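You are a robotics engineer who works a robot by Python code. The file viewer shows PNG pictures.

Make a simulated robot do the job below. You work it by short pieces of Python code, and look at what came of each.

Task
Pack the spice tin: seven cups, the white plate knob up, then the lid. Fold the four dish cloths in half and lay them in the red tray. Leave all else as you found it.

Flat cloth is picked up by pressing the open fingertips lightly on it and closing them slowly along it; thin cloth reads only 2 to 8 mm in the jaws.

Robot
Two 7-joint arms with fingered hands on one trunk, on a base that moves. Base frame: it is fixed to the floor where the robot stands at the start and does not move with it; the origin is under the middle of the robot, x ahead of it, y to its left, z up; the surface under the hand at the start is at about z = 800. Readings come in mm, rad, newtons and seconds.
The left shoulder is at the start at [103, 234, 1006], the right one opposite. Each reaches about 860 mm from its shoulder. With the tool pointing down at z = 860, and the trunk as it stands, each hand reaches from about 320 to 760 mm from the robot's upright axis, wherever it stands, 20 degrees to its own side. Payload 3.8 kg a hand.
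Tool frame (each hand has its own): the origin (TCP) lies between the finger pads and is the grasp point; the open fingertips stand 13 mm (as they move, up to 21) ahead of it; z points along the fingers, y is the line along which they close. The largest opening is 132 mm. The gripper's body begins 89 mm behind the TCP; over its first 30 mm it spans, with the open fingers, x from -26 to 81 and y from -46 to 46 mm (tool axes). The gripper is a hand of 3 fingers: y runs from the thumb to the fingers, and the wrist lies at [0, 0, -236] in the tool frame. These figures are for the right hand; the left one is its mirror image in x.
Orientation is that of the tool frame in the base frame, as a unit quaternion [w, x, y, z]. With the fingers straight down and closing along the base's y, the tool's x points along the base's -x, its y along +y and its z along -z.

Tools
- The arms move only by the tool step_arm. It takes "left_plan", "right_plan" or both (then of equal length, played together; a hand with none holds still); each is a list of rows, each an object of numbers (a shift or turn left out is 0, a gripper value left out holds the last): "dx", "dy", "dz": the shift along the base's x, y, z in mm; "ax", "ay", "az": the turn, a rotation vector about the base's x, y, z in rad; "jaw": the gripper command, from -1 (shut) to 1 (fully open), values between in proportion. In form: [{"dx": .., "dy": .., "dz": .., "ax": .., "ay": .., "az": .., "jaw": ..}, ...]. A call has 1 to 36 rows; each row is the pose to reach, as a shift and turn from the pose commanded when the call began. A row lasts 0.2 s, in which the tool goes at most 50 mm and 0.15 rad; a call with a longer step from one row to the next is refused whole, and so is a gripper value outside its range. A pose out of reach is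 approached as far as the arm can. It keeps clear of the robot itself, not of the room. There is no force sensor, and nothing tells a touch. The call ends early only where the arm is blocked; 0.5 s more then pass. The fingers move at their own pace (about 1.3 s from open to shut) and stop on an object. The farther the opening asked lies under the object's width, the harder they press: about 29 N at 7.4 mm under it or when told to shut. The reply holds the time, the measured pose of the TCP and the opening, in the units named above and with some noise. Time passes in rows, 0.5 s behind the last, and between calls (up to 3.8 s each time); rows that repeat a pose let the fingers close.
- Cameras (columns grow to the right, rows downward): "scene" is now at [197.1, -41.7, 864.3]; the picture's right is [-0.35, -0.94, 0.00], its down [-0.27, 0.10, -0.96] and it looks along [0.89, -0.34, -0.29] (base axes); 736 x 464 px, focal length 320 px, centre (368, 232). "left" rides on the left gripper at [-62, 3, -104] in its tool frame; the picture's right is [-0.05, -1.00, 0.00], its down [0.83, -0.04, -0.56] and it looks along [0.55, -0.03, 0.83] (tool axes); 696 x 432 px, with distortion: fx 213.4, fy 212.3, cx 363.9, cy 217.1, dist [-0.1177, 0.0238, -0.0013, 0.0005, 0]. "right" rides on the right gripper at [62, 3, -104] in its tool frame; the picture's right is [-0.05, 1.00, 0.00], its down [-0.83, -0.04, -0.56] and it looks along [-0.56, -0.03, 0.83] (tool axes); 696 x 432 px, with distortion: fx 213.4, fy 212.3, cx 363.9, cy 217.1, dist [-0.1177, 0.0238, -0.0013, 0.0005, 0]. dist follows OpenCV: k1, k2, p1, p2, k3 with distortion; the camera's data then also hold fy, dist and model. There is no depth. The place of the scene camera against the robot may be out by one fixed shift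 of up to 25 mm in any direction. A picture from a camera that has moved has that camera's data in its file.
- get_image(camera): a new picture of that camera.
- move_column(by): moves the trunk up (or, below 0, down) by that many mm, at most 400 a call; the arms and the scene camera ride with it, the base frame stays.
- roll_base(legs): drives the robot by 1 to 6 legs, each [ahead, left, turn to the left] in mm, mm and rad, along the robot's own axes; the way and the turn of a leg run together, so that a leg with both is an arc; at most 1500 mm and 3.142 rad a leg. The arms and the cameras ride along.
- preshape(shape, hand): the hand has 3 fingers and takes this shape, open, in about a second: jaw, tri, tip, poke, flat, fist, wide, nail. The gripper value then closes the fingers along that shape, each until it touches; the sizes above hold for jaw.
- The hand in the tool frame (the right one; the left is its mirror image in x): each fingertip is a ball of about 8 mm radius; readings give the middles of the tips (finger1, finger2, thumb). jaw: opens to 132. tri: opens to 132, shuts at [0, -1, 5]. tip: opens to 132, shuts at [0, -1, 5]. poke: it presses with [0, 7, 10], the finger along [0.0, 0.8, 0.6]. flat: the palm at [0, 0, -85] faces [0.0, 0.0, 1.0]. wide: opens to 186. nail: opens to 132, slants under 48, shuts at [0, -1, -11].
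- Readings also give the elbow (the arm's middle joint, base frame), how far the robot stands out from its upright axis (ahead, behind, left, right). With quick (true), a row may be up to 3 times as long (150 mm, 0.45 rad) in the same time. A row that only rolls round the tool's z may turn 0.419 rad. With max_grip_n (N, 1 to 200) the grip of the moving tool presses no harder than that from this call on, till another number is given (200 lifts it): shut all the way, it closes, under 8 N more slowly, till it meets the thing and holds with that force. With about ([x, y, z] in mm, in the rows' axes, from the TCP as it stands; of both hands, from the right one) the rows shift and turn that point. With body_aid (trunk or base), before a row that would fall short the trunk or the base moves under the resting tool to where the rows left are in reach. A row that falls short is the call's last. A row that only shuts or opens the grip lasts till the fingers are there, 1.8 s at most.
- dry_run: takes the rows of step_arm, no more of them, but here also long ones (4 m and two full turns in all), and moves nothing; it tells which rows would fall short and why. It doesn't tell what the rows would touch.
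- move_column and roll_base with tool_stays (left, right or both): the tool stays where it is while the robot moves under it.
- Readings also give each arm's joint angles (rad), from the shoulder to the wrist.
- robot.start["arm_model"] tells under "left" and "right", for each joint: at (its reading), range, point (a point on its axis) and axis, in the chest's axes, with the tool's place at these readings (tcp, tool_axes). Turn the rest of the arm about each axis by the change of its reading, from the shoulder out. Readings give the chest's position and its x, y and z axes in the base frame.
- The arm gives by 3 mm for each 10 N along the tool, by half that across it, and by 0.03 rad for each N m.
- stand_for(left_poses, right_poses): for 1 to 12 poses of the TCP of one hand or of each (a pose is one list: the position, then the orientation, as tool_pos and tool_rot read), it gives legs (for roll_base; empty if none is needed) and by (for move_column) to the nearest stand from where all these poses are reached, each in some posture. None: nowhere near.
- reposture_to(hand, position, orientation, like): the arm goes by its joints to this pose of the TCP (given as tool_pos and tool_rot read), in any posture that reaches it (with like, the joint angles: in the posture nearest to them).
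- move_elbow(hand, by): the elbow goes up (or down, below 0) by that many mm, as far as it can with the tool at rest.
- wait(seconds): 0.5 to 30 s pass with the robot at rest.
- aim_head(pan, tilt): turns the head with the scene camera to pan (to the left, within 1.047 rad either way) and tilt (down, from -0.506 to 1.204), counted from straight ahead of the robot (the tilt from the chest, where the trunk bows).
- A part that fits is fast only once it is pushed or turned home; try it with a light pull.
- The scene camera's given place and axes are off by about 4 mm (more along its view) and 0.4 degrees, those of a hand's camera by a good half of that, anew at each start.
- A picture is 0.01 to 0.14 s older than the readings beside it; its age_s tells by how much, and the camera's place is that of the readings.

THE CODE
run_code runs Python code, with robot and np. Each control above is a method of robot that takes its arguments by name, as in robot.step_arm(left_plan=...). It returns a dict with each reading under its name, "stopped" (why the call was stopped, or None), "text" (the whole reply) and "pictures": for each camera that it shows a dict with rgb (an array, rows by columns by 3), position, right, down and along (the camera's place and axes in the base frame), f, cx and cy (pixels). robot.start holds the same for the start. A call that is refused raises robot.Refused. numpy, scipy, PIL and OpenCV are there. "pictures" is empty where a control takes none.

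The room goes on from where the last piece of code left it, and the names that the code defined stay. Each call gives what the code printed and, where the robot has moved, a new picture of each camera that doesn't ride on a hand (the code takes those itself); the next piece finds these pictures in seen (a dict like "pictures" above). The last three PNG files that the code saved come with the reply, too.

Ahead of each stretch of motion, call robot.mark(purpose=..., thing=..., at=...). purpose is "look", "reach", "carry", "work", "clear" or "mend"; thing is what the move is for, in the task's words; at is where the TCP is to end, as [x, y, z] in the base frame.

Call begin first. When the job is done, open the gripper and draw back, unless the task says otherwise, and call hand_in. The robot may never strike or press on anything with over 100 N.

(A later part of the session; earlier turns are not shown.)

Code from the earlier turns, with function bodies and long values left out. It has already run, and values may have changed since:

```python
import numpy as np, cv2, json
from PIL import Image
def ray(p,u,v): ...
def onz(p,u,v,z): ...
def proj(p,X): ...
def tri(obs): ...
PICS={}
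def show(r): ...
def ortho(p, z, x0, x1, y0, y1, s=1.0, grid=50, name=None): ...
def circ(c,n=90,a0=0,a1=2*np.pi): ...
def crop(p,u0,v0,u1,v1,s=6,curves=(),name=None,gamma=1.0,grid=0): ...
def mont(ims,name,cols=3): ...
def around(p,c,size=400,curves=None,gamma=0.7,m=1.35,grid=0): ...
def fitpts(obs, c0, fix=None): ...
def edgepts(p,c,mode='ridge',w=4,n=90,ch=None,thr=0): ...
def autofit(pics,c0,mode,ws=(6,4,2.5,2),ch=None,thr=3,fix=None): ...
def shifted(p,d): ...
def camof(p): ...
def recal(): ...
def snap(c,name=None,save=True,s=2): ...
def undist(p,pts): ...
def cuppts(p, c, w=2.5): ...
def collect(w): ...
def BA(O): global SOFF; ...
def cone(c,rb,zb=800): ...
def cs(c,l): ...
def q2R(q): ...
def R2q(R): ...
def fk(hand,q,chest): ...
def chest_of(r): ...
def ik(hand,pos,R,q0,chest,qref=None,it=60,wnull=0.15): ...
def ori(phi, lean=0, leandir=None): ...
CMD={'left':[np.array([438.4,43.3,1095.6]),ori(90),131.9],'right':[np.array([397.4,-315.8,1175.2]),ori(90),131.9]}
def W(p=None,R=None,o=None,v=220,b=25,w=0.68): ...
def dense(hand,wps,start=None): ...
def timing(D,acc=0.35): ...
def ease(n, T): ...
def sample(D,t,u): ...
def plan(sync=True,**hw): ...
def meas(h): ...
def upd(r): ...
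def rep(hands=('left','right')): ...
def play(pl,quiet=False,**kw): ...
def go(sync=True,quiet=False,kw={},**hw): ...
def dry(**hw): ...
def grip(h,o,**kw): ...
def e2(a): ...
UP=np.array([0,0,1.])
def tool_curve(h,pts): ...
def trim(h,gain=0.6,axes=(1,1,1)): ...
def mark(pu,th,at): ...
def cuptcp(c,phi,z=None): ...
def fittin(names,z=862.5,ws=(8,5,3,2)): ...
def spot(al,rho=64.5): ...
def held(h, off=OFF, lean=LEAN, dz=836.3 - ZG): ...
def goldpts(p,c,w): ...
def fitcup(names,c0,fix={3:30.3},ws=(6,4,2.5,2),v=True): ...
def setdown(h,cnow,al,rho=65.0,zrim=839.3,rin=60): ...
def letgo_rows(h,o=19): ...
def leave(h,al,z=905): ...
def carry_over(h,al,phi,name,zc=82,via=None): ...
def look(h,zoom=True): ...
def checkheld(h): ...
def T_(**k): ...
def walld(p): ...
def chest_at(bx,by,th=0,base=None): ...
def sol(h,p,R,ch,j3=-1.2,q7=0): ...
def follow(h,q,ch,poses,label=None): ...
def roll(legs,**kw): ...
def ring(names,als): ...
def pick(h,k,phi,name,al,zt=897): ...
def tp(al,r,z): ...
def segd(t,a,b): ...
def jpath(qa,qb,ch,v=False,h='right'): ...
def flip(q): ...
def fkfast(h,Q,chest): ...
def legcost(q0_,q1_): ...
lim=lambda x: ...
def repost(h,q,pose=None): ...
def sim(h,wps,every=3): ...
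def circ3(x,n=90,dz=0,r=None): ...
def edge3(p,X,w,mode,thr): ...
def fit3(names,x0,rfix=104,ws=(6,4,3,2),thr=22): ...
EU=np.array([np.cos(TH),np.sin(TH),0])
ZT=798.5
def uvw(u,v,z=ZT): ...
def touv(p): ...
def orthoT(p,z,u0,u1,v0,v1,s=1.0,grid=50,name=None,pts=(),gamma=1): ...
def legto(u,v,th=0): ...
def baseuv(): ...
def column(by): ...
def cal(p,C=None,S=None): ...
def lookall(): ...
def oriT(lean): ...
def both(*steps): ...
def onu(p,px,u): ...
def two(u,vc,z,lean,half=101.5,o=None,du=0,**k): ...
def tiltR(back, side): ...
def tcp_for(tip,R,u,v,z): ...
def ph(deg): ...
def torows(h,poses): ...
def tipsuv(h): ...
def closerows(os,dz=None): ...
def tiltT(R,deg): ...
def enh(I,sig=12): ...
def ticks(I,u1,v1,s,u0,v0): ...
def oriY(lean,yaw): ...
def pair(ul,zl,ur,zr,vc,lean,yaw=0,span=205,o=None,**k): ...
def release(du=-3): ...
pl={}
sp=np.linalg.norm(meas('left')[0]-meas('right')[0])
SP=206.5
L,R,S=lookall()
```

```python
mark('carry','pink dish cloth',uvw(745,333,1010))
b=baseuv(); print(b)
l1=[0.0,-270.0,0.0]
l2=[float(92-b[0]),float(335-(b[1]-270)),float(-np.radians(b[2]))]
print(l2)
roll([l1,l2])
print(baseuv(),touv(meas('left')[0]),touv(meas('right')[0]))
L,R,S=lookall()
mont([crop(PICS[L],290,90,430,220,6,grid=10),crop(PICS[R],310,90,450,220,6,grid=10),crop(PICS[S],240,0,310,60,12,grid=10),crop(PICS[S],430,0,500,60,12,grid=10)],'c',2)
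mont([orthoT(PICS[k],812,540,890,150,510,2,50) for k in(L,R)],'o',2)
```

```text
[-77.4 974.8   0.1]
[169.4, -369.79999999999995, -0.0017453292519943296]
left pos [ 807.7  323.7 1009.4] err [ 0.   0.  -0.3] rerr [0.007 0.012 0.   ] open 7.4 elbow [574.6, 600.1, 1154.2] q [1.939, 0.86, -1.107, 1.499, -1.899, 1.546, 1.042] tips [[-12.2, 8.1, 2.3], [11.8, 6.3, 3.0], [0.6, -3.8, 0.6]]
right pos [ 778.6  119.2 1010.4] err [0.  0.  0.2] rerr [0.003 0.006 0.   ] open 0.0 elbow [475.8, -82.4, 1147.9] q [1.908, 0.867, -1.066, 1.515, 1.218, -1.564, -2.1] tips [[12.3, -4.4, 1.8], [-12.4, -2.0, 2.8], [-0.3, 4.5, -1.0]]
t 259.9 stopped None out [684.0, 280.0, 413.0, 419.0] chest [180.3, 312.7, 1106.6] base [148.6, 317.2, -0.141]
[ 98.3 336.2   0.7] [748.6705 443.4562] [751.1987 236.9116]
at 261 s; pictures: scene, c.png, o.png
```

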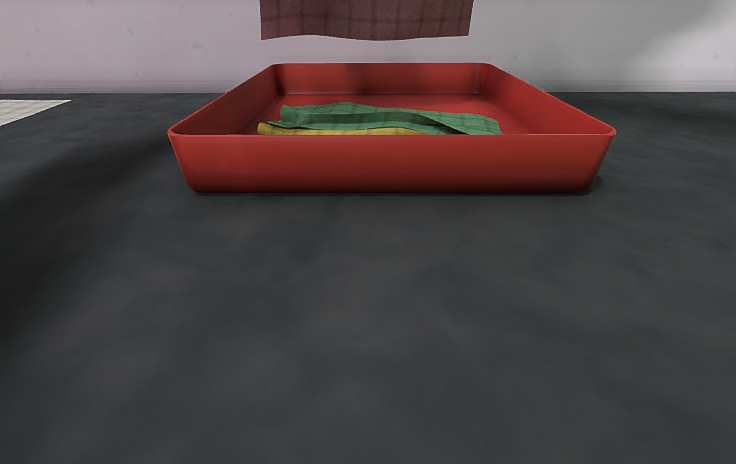

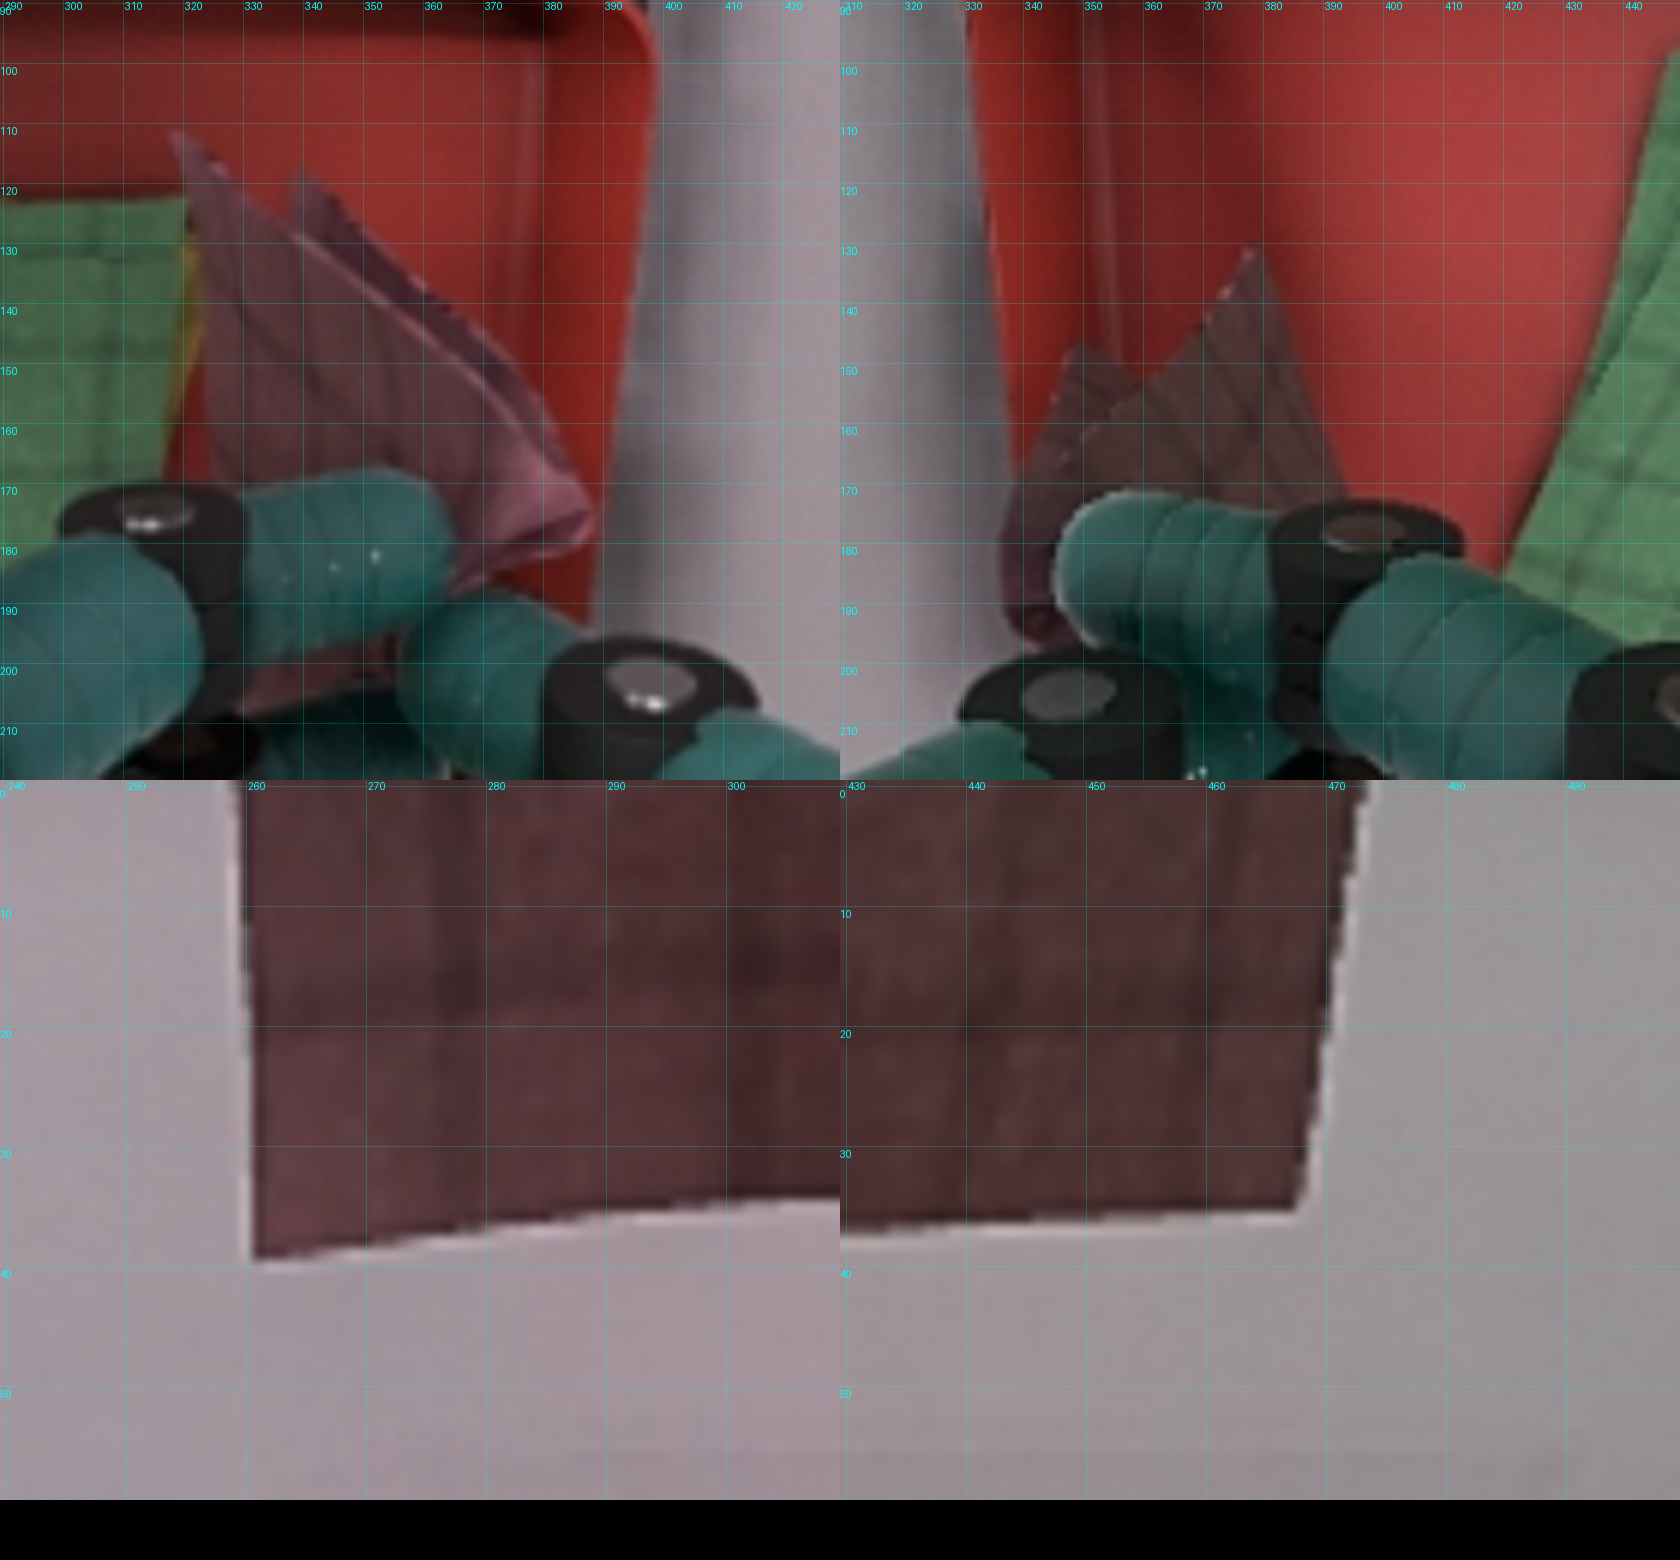

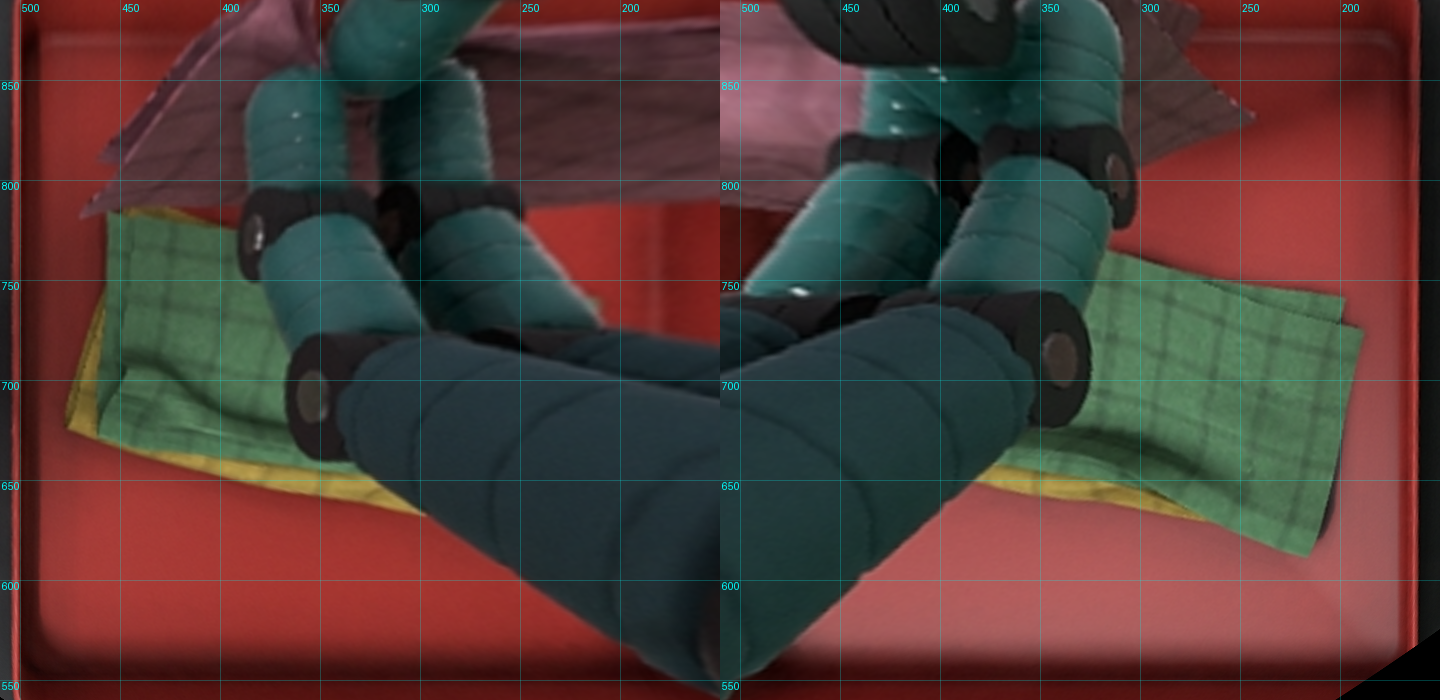

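```python
for nm,obs in dict(nl=[(PICS[L],317.5,110.5),(PICS[S],260,39.3)],nr=[(PICS[R],378,130),(PICS[S],467,35)]).items():
    X,e=tri(obs); print(nm,touv(X).round(1),X[2].round(1),np.round(e,1))
for k,px in((L,(339,117)),(R,(348,146))):
    for z in(895,905,915): print(k,z,touv(onz(PICS[k],*px,z)).round(1))
```

```text
nl [758.6 479.5] 888.1 [0.9 0.9]
nr [796.8 223.7] 889.3 [0.1 0.1]
L83 895 [777.3 475. ]
L83 905 [773.4 476.5]
L83 915 [769.5 477.9]
R83 895 [831.7 242.1]
R83 905 [825.3 238.9]
R83 915 [818.9 235.7]
at 261 s; pictures: none, as the robot has not moved
```

```python
steps=[pair(812,965,785,965,329,28,-6,span=SP,v=130,b=20),
       pair(822,925,783,926,327,28,-8,span=SP,v=90,b=10),
       pair(790,905,757,900,327,26,-7,span=SP,v=90,b=15),
       pair(752,872,728,868,327,22,-6,span=SP,v=100,b=15),
       pair(724,845,706,842,327,18,-5,span=SP,v=90,b=10),
       pair(708,832,692,829,327,15,-4.5,span=SP,v=50)]
dry(**both(*steps))
```

```text
15 rows: every row is in reach
at 261 s; pictures: scene
```

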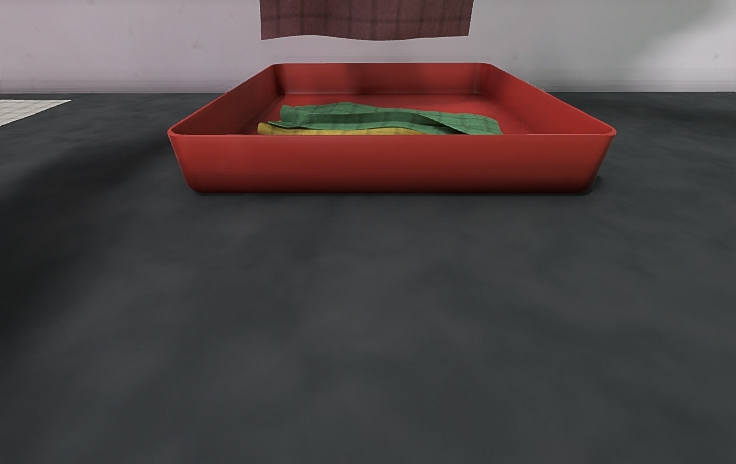

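```python
mark('carry','pink dish cloth: lay it in the red tray',uvw(700,327,831))
go(**both(*steps))
L,R,S=lookall()
mont([crop(PICS[L],240,80,560,380,3),crop(PICS[R],190,80,510,380,3)],'c',2)
mont([orthoT(PICS[k],810,540,890,150,510,2,50) for k in(L,R)],'o',2)
crop(PICS[S],240,70,520,140,6,name='s',grid=10)
```

```text
left pos [765.9 314.7 833.3] err [ 0.5 -1.9  1.3] rerr [0.004 0.016 0.001] open 7.3 elbow [575.4, 597.1, 1071.7] q [1.691, 0.764, -1.189, 1.473, -1.906, 1.421, 0.988] tips [[-12.2, 8.1, 2.3], [11.8, 6.3, 3.0], [0.6, -3.8, 0.6]]
right pos [718.1 116.2 829.3] err [-0.   0.6  0.3] rerr [0.005 0.004 0.003] open 0.0 elbow [460.8, -98.6, 1059.8] q [1.623, 0.84, -1.14, 1.604, 1.178, -1.48, -1.946] tips [[12.3, -4.4, 1.8], [-12.4, -2.0, 2.8], [-0.3, 4.5, -1.0]]
t 264.5 stopped None out [655.0, 280.0, 403.0, 432.0] chest [180.2, 312.9, 1106.6] base [148.6, 317.1, -0.141]
at 265 s; pictures: scene, c.png, o.png, s.png
```

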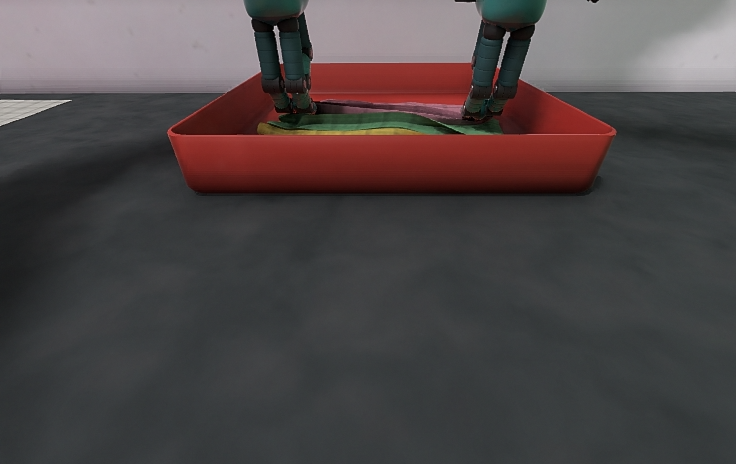

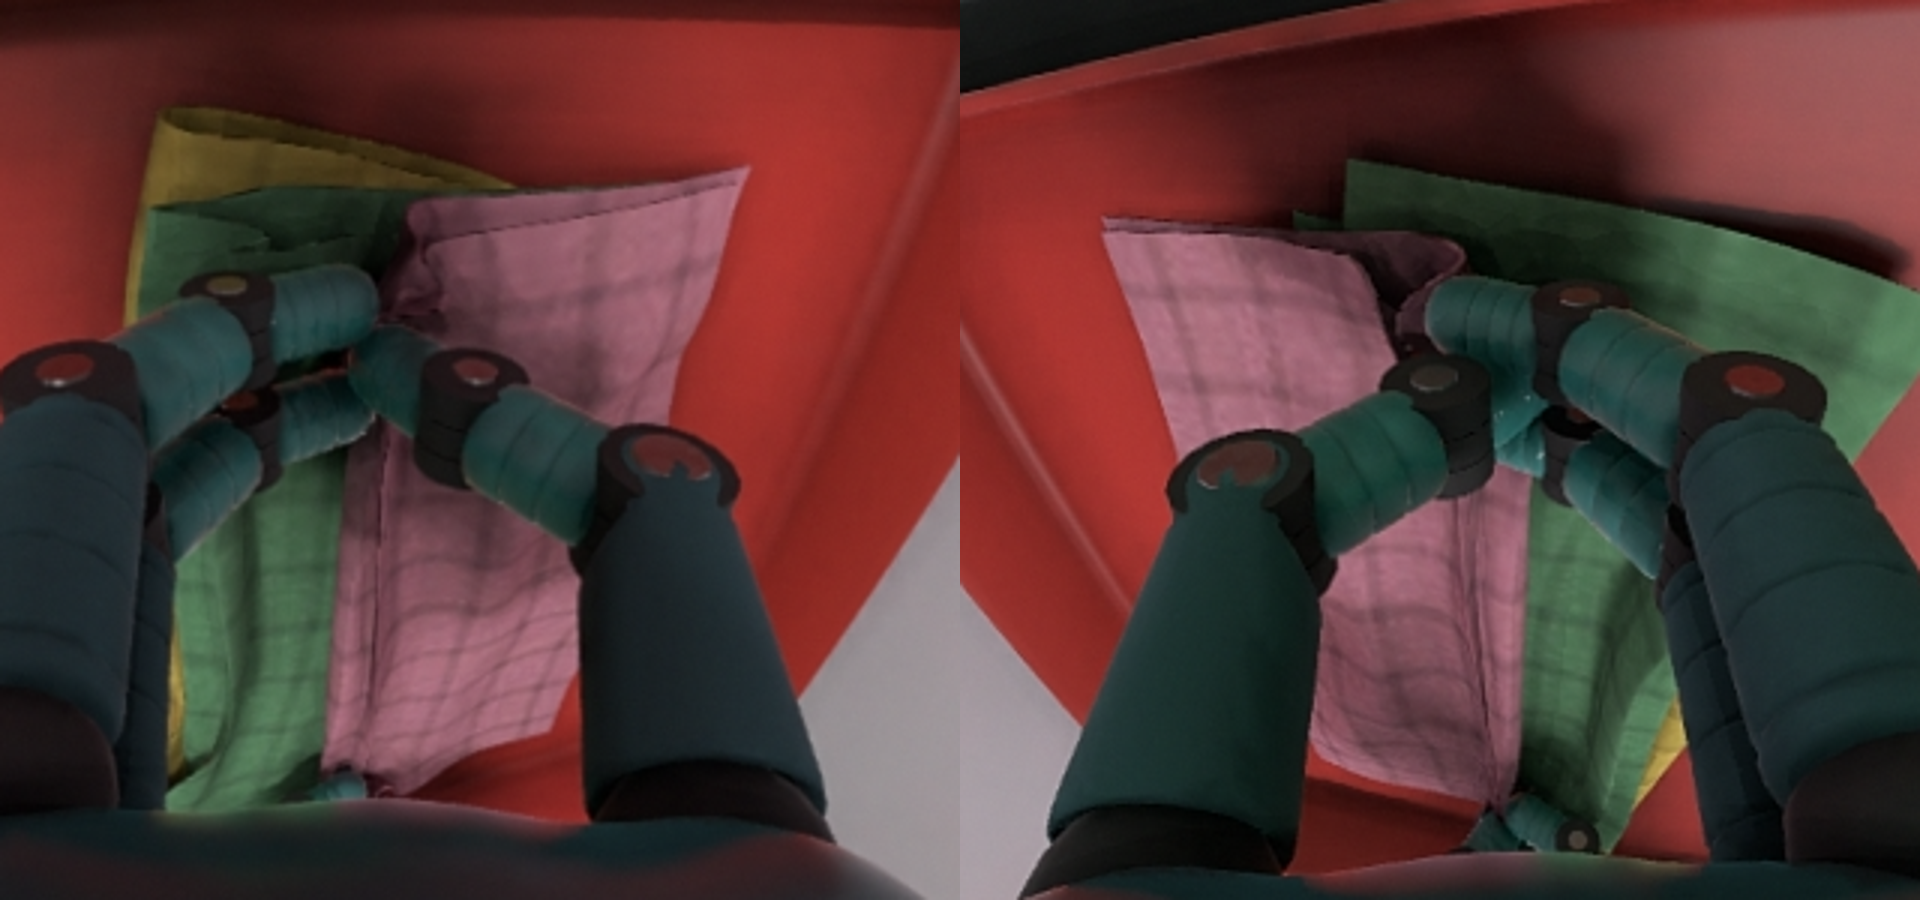

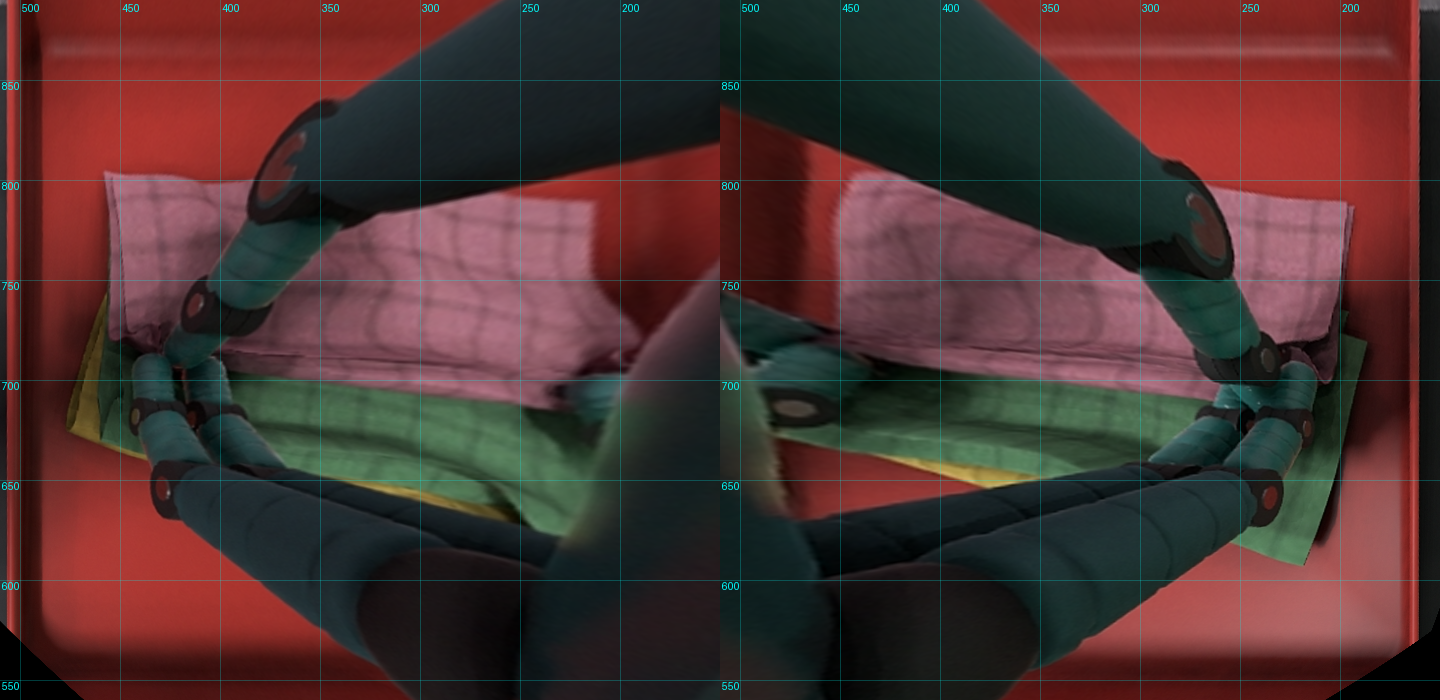

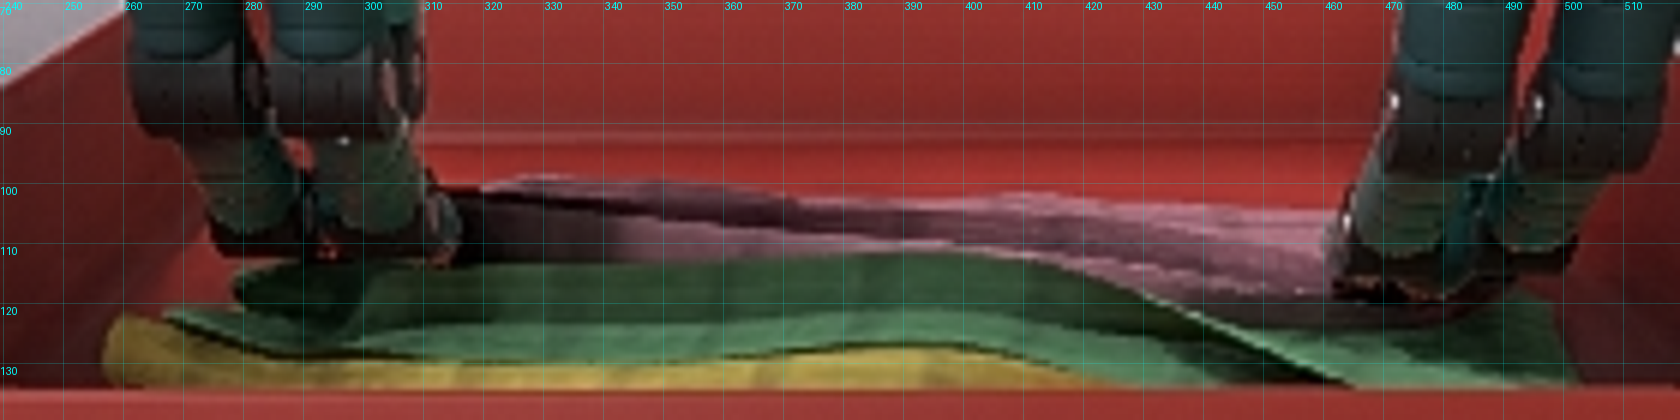

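```python
mark('clear','pink dish cloth',uvw(690,327,836))
pl={}
for h in('left','right'):
    p,Rr_,o=CMD[h]; pl[h]=[(p+UP*dz+EU*du,oriY(ln,-4.5),o) for dz,o,du,ln in[(0,12,-2,14),(1.5,20,-5,11),(3,25,-8,8)]]
play(pl)
L,R,S=lookall()
mont([crop(PICS[L],240,80,560,380,3),crop(PICS[R],190,80,510,380,3)],'c',2)
crop(PICS[S],240,70,520,140,6,name='s',grid=10)
```

```text
left pos [757.6 318.9 834.2] err [ 0.1  1.1 -0.8] rerr [ 0.     0.009 -0.001] open 24.2 elbow [579.0, 584.0, 1072.9] q [1.712, 0.731, -1.175, 1.377, -1.801, 1.494, 0.916] tips [[-11.4, 21.5, 6.7], [11.5, 20.6, 5.5], [0.1, -21.0, 4.5]]
right pos [710.1 117.9 831.7] err [-0.1  1.1 -0.3] rerr [ 0.007  0.001 -0.003] open 23.4 elbow [468.8, -89.2, 1060.0] q [1.637, 0.815, -1.117, 1.517, 1.293, -1.534, -2.014] tips [[11.5, 19.3, 5.1], [-11.8, 19.7, 6.1], [-0.1, -21.5, 4.2]]
t 266.0 stopped None out [661.0, 280.0, 394.0, 426.0] chest [180.2, 312.9, 1106.6] base [148.6, 317.1, -0.141]
at 266 s; pictures: scene, c.png, s.png
```

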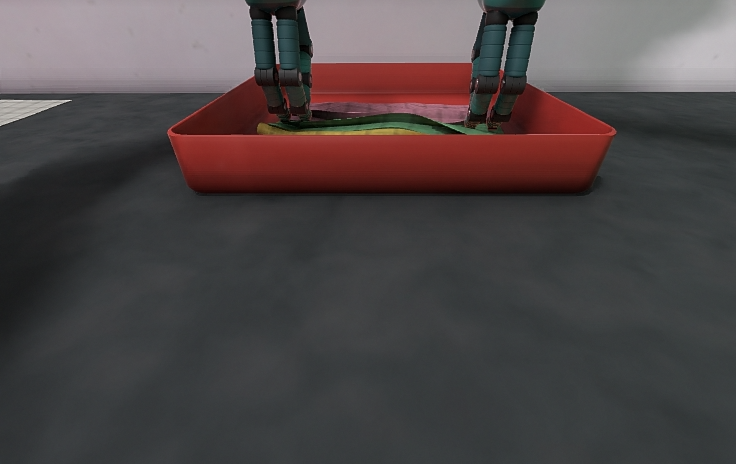

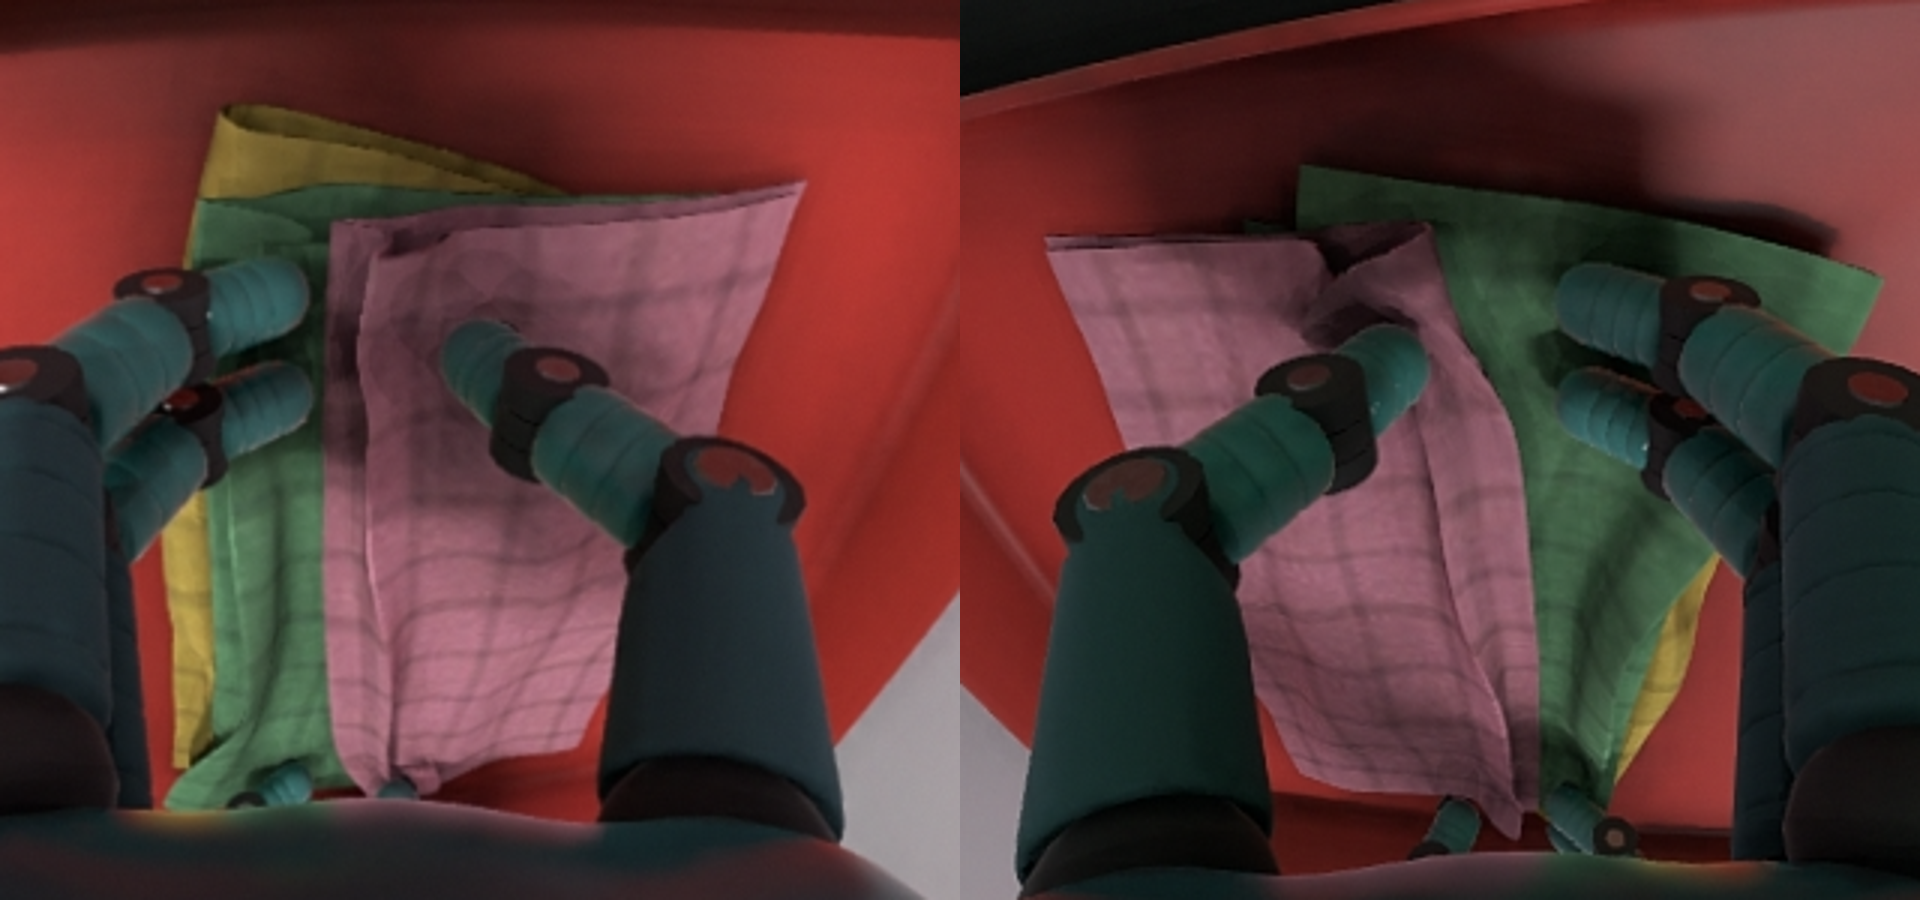

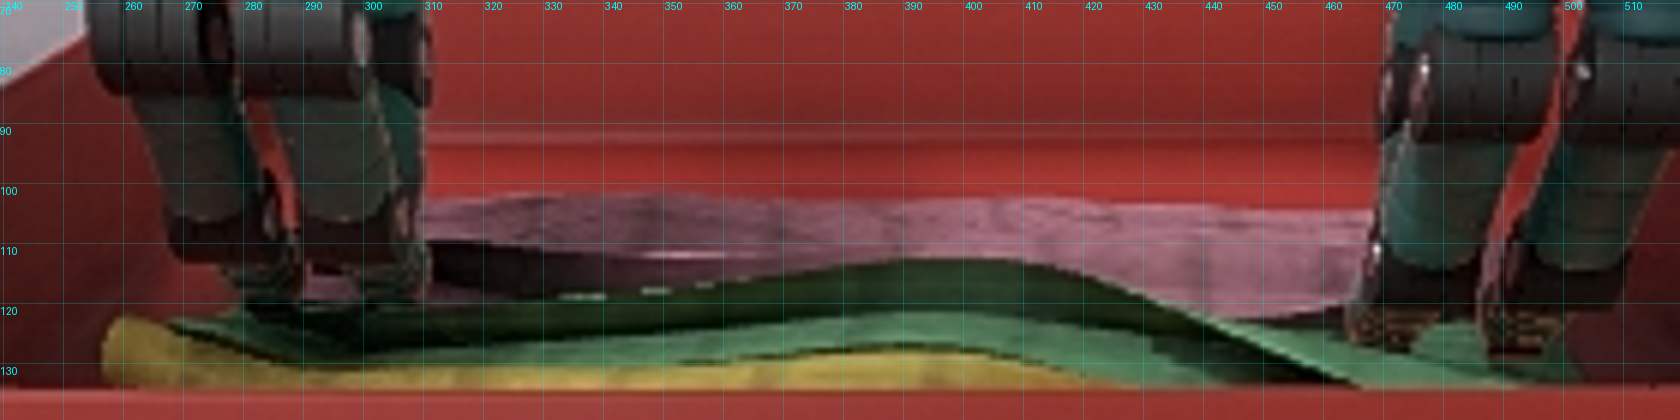

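```python
mont([orthoT(PICS[k],815,600,850,170,490,3,50) for k in(L,R)],'o',2)
mont([crop(PICS[R],260,130,420,280,7,grid=10),crop(PICS[L],320,280,460,360,7,grid=10)],'c',2)
print(tipsuv('right'))
```

```text
[[664.4115 215.237  823.9323]
 [666.0548 238.4866 823.0333]
 [705.5124 223.4699 830.4853]]
at 266 s; pictures: o.png
```

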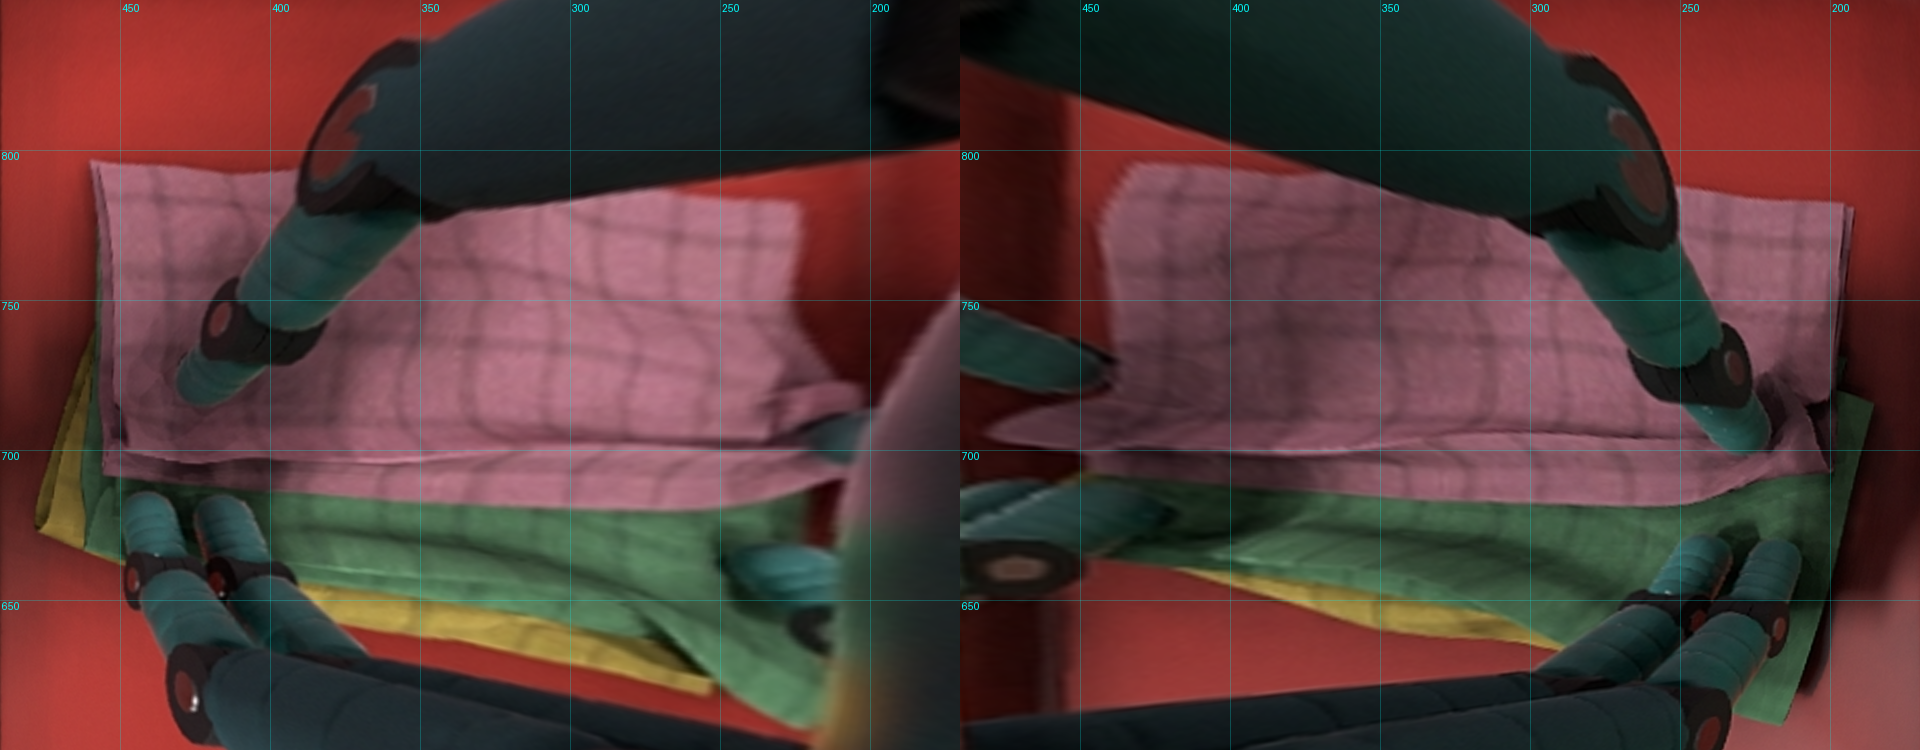

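```python
mark('clear','pink dish cloth',uvw(800,336,905))
pl_,pr_=touv(CMD['left'][0]),touv(CMD['right'][0]); print(pl_,pr_)
wl=[W(uvw(692,pl_[1],839),oriY(-1,-4.5),v=50,b=5),W(uvw(674,pl_[1],841),oriY(-3,-4.5),v=60,b=6),W(uvw(676,pl_[1],872),oriY(2,-4),o=34,v=120,b=20),W(uvw(808,436,905),oriY(25,0.7),o=44,v=200)]
wr=[W(uvw(677,pr_[1],833.5),oriY(-1,-4.5),v=50,b=5),W(uvw(657,pr_[1],835),oriY(-3,-4.5),v=60,b=6),W(uvw(659,pr_[1],872),oriY(2,-4),o=34,v=120,b=20),W(uvw(810,238,905),oriY(25,0.7),o=44,v=200)]
dry(left=wl,right=wr)
```

```text
[700.     429.9287] [684.     224.0713]
9 rows: every row is in reach
at 266 s; pictures: scene
```

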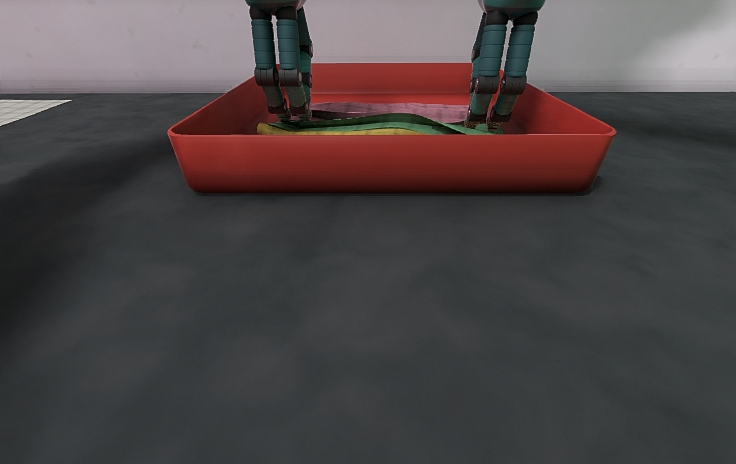

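```python
go(left=wl,right=wr)
L,R,S=lookall()
mont([orthoT(PICS[k],812,540,890,150,510,2.5,50) for k in(L,R)],'o',2)
crop(PICS[S],240,70,520,140,6,name='s',grid=10)
```

```text
left pos [862.9 308.6 905.8] err [-2.3  1.3  0.8] rerr [0.004 0.009 0.   ] open 41.6 elbow [581.3, 557.5, 1103.0] q [1.833, 0.682, -1.175, 1.155, -1.969, 1.358, 0.89] tips [[-12.2, 29.7, 6.2], [12.8, 30.6, 4.9], [-0.7, -30.7, 5.3]]
right pos [835.3 112.6 904.2] err [-1.6  1.3 -0.8] rerr [0.002 0.011 0.004] open 41.8 elbow [494.9, -43.8, 1099.3] q [1.796, 0.7, -1.117, 1.175, 1.143, -1.375, -2.281] tips [[12.5, 29.7, 5.2], [-11.8, 28.7, 6.0], [-0.3, -30.9, 4.0]]
t 268.5 stopped None out [754.0, 280.0, 369.0, 381.0] chest [180.1, 313.0, 1106.8] base [148.6, 317.1, -0.141]
at 269 s; pictures: scene, o.png, s.png
```

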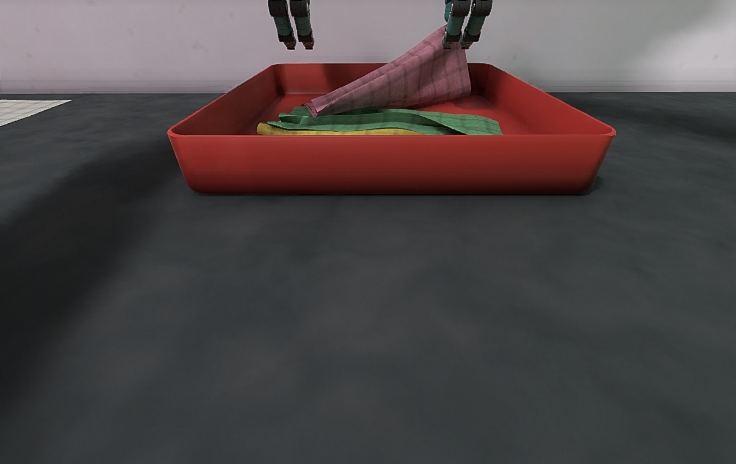

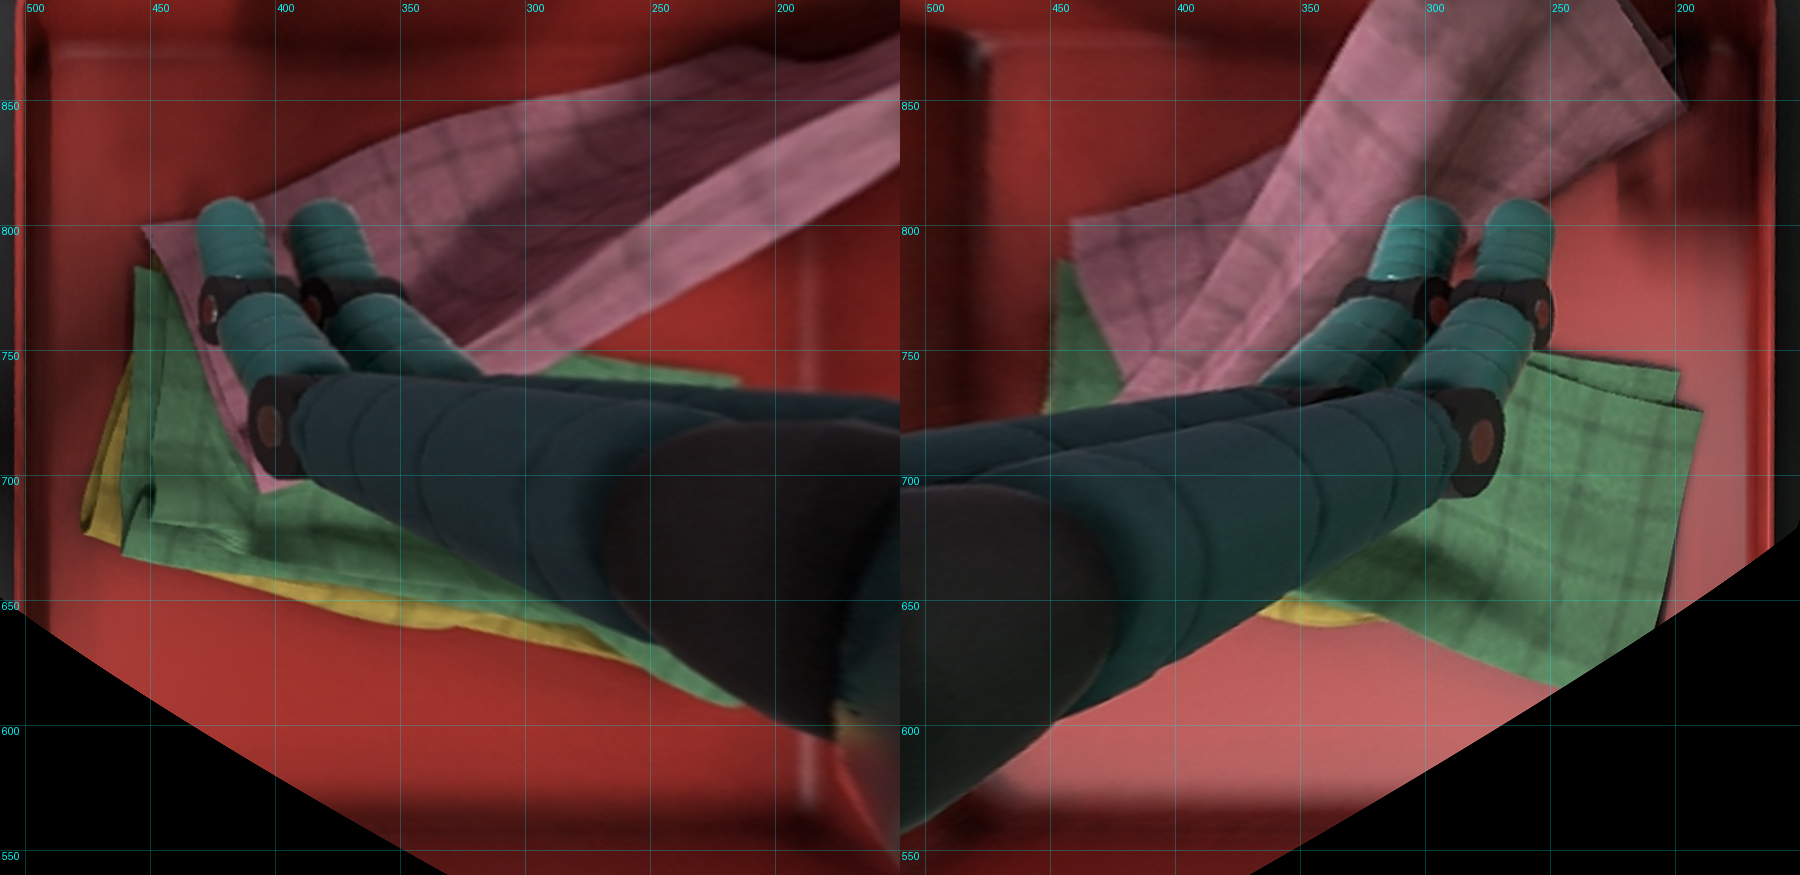

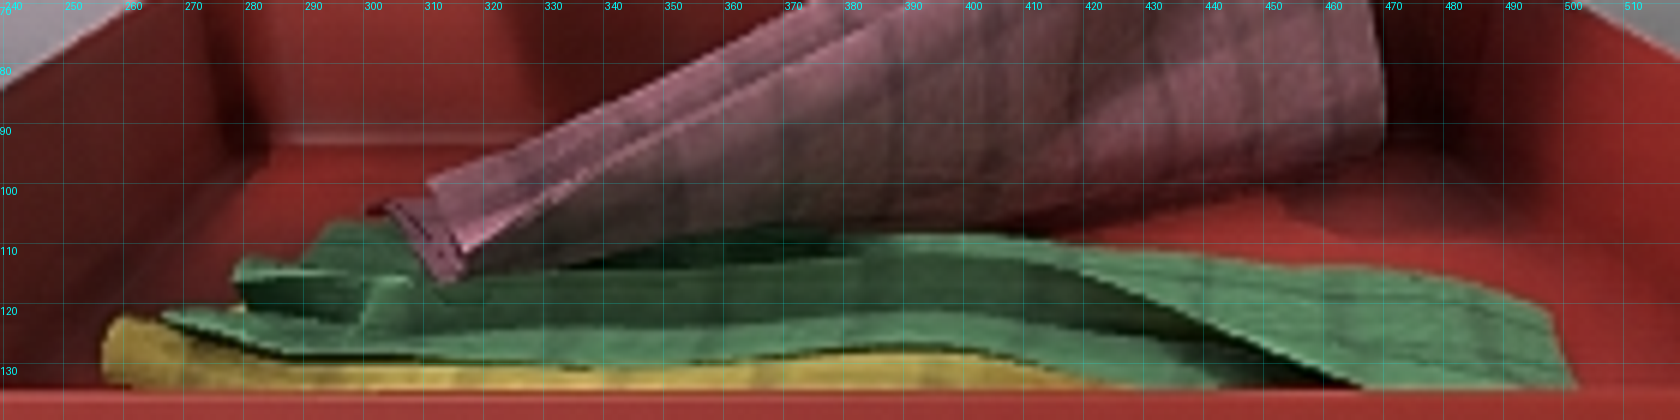

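```python
mont([crop(PICS[R],220,100,480,380,4,grid=20),crop(PICS[L],240,120,500,400,4,grid=20)],'c',2)
crop(PICS[S],280,0,520,130,7,name='s',grid=10)
print(tipsuv('right'))
```

```text
[[783.5427 226.1746 887.1926]
 [784.3904 250.4918 886.8945]
 [838.0272 239.839  913.3147]]
at 269 s; pictures: s.png
```

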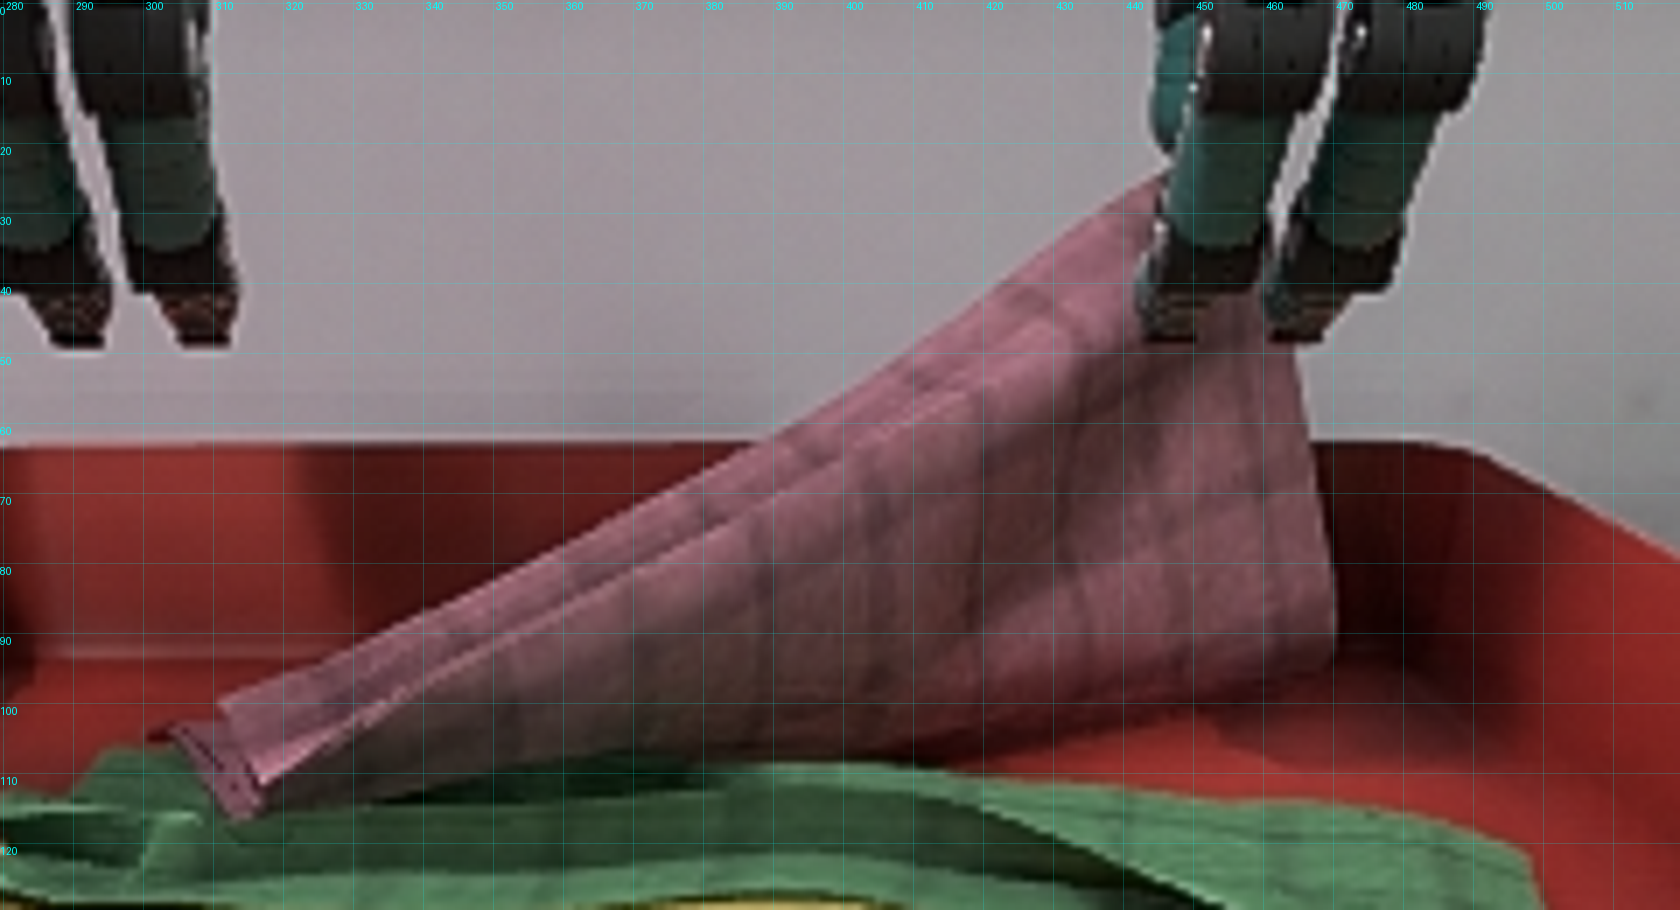

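```python
a=crop(PICS[R],220,100,480,380,4,grid=20); b=crop(PICS[L],240,120,500,400,4,grid=20)
print(a.size,b.size)
mont([a,b],'cc',2)
mont([crop(PICS[R],270,150,380,260,9,gamma=0.7),crop(PICS[L],330,300,440,380,9,gamma=0.7)],'c2',2)
```

```text
(1040, 1120) (1040, 1120)
at 269 s; pictures: c2.png
```

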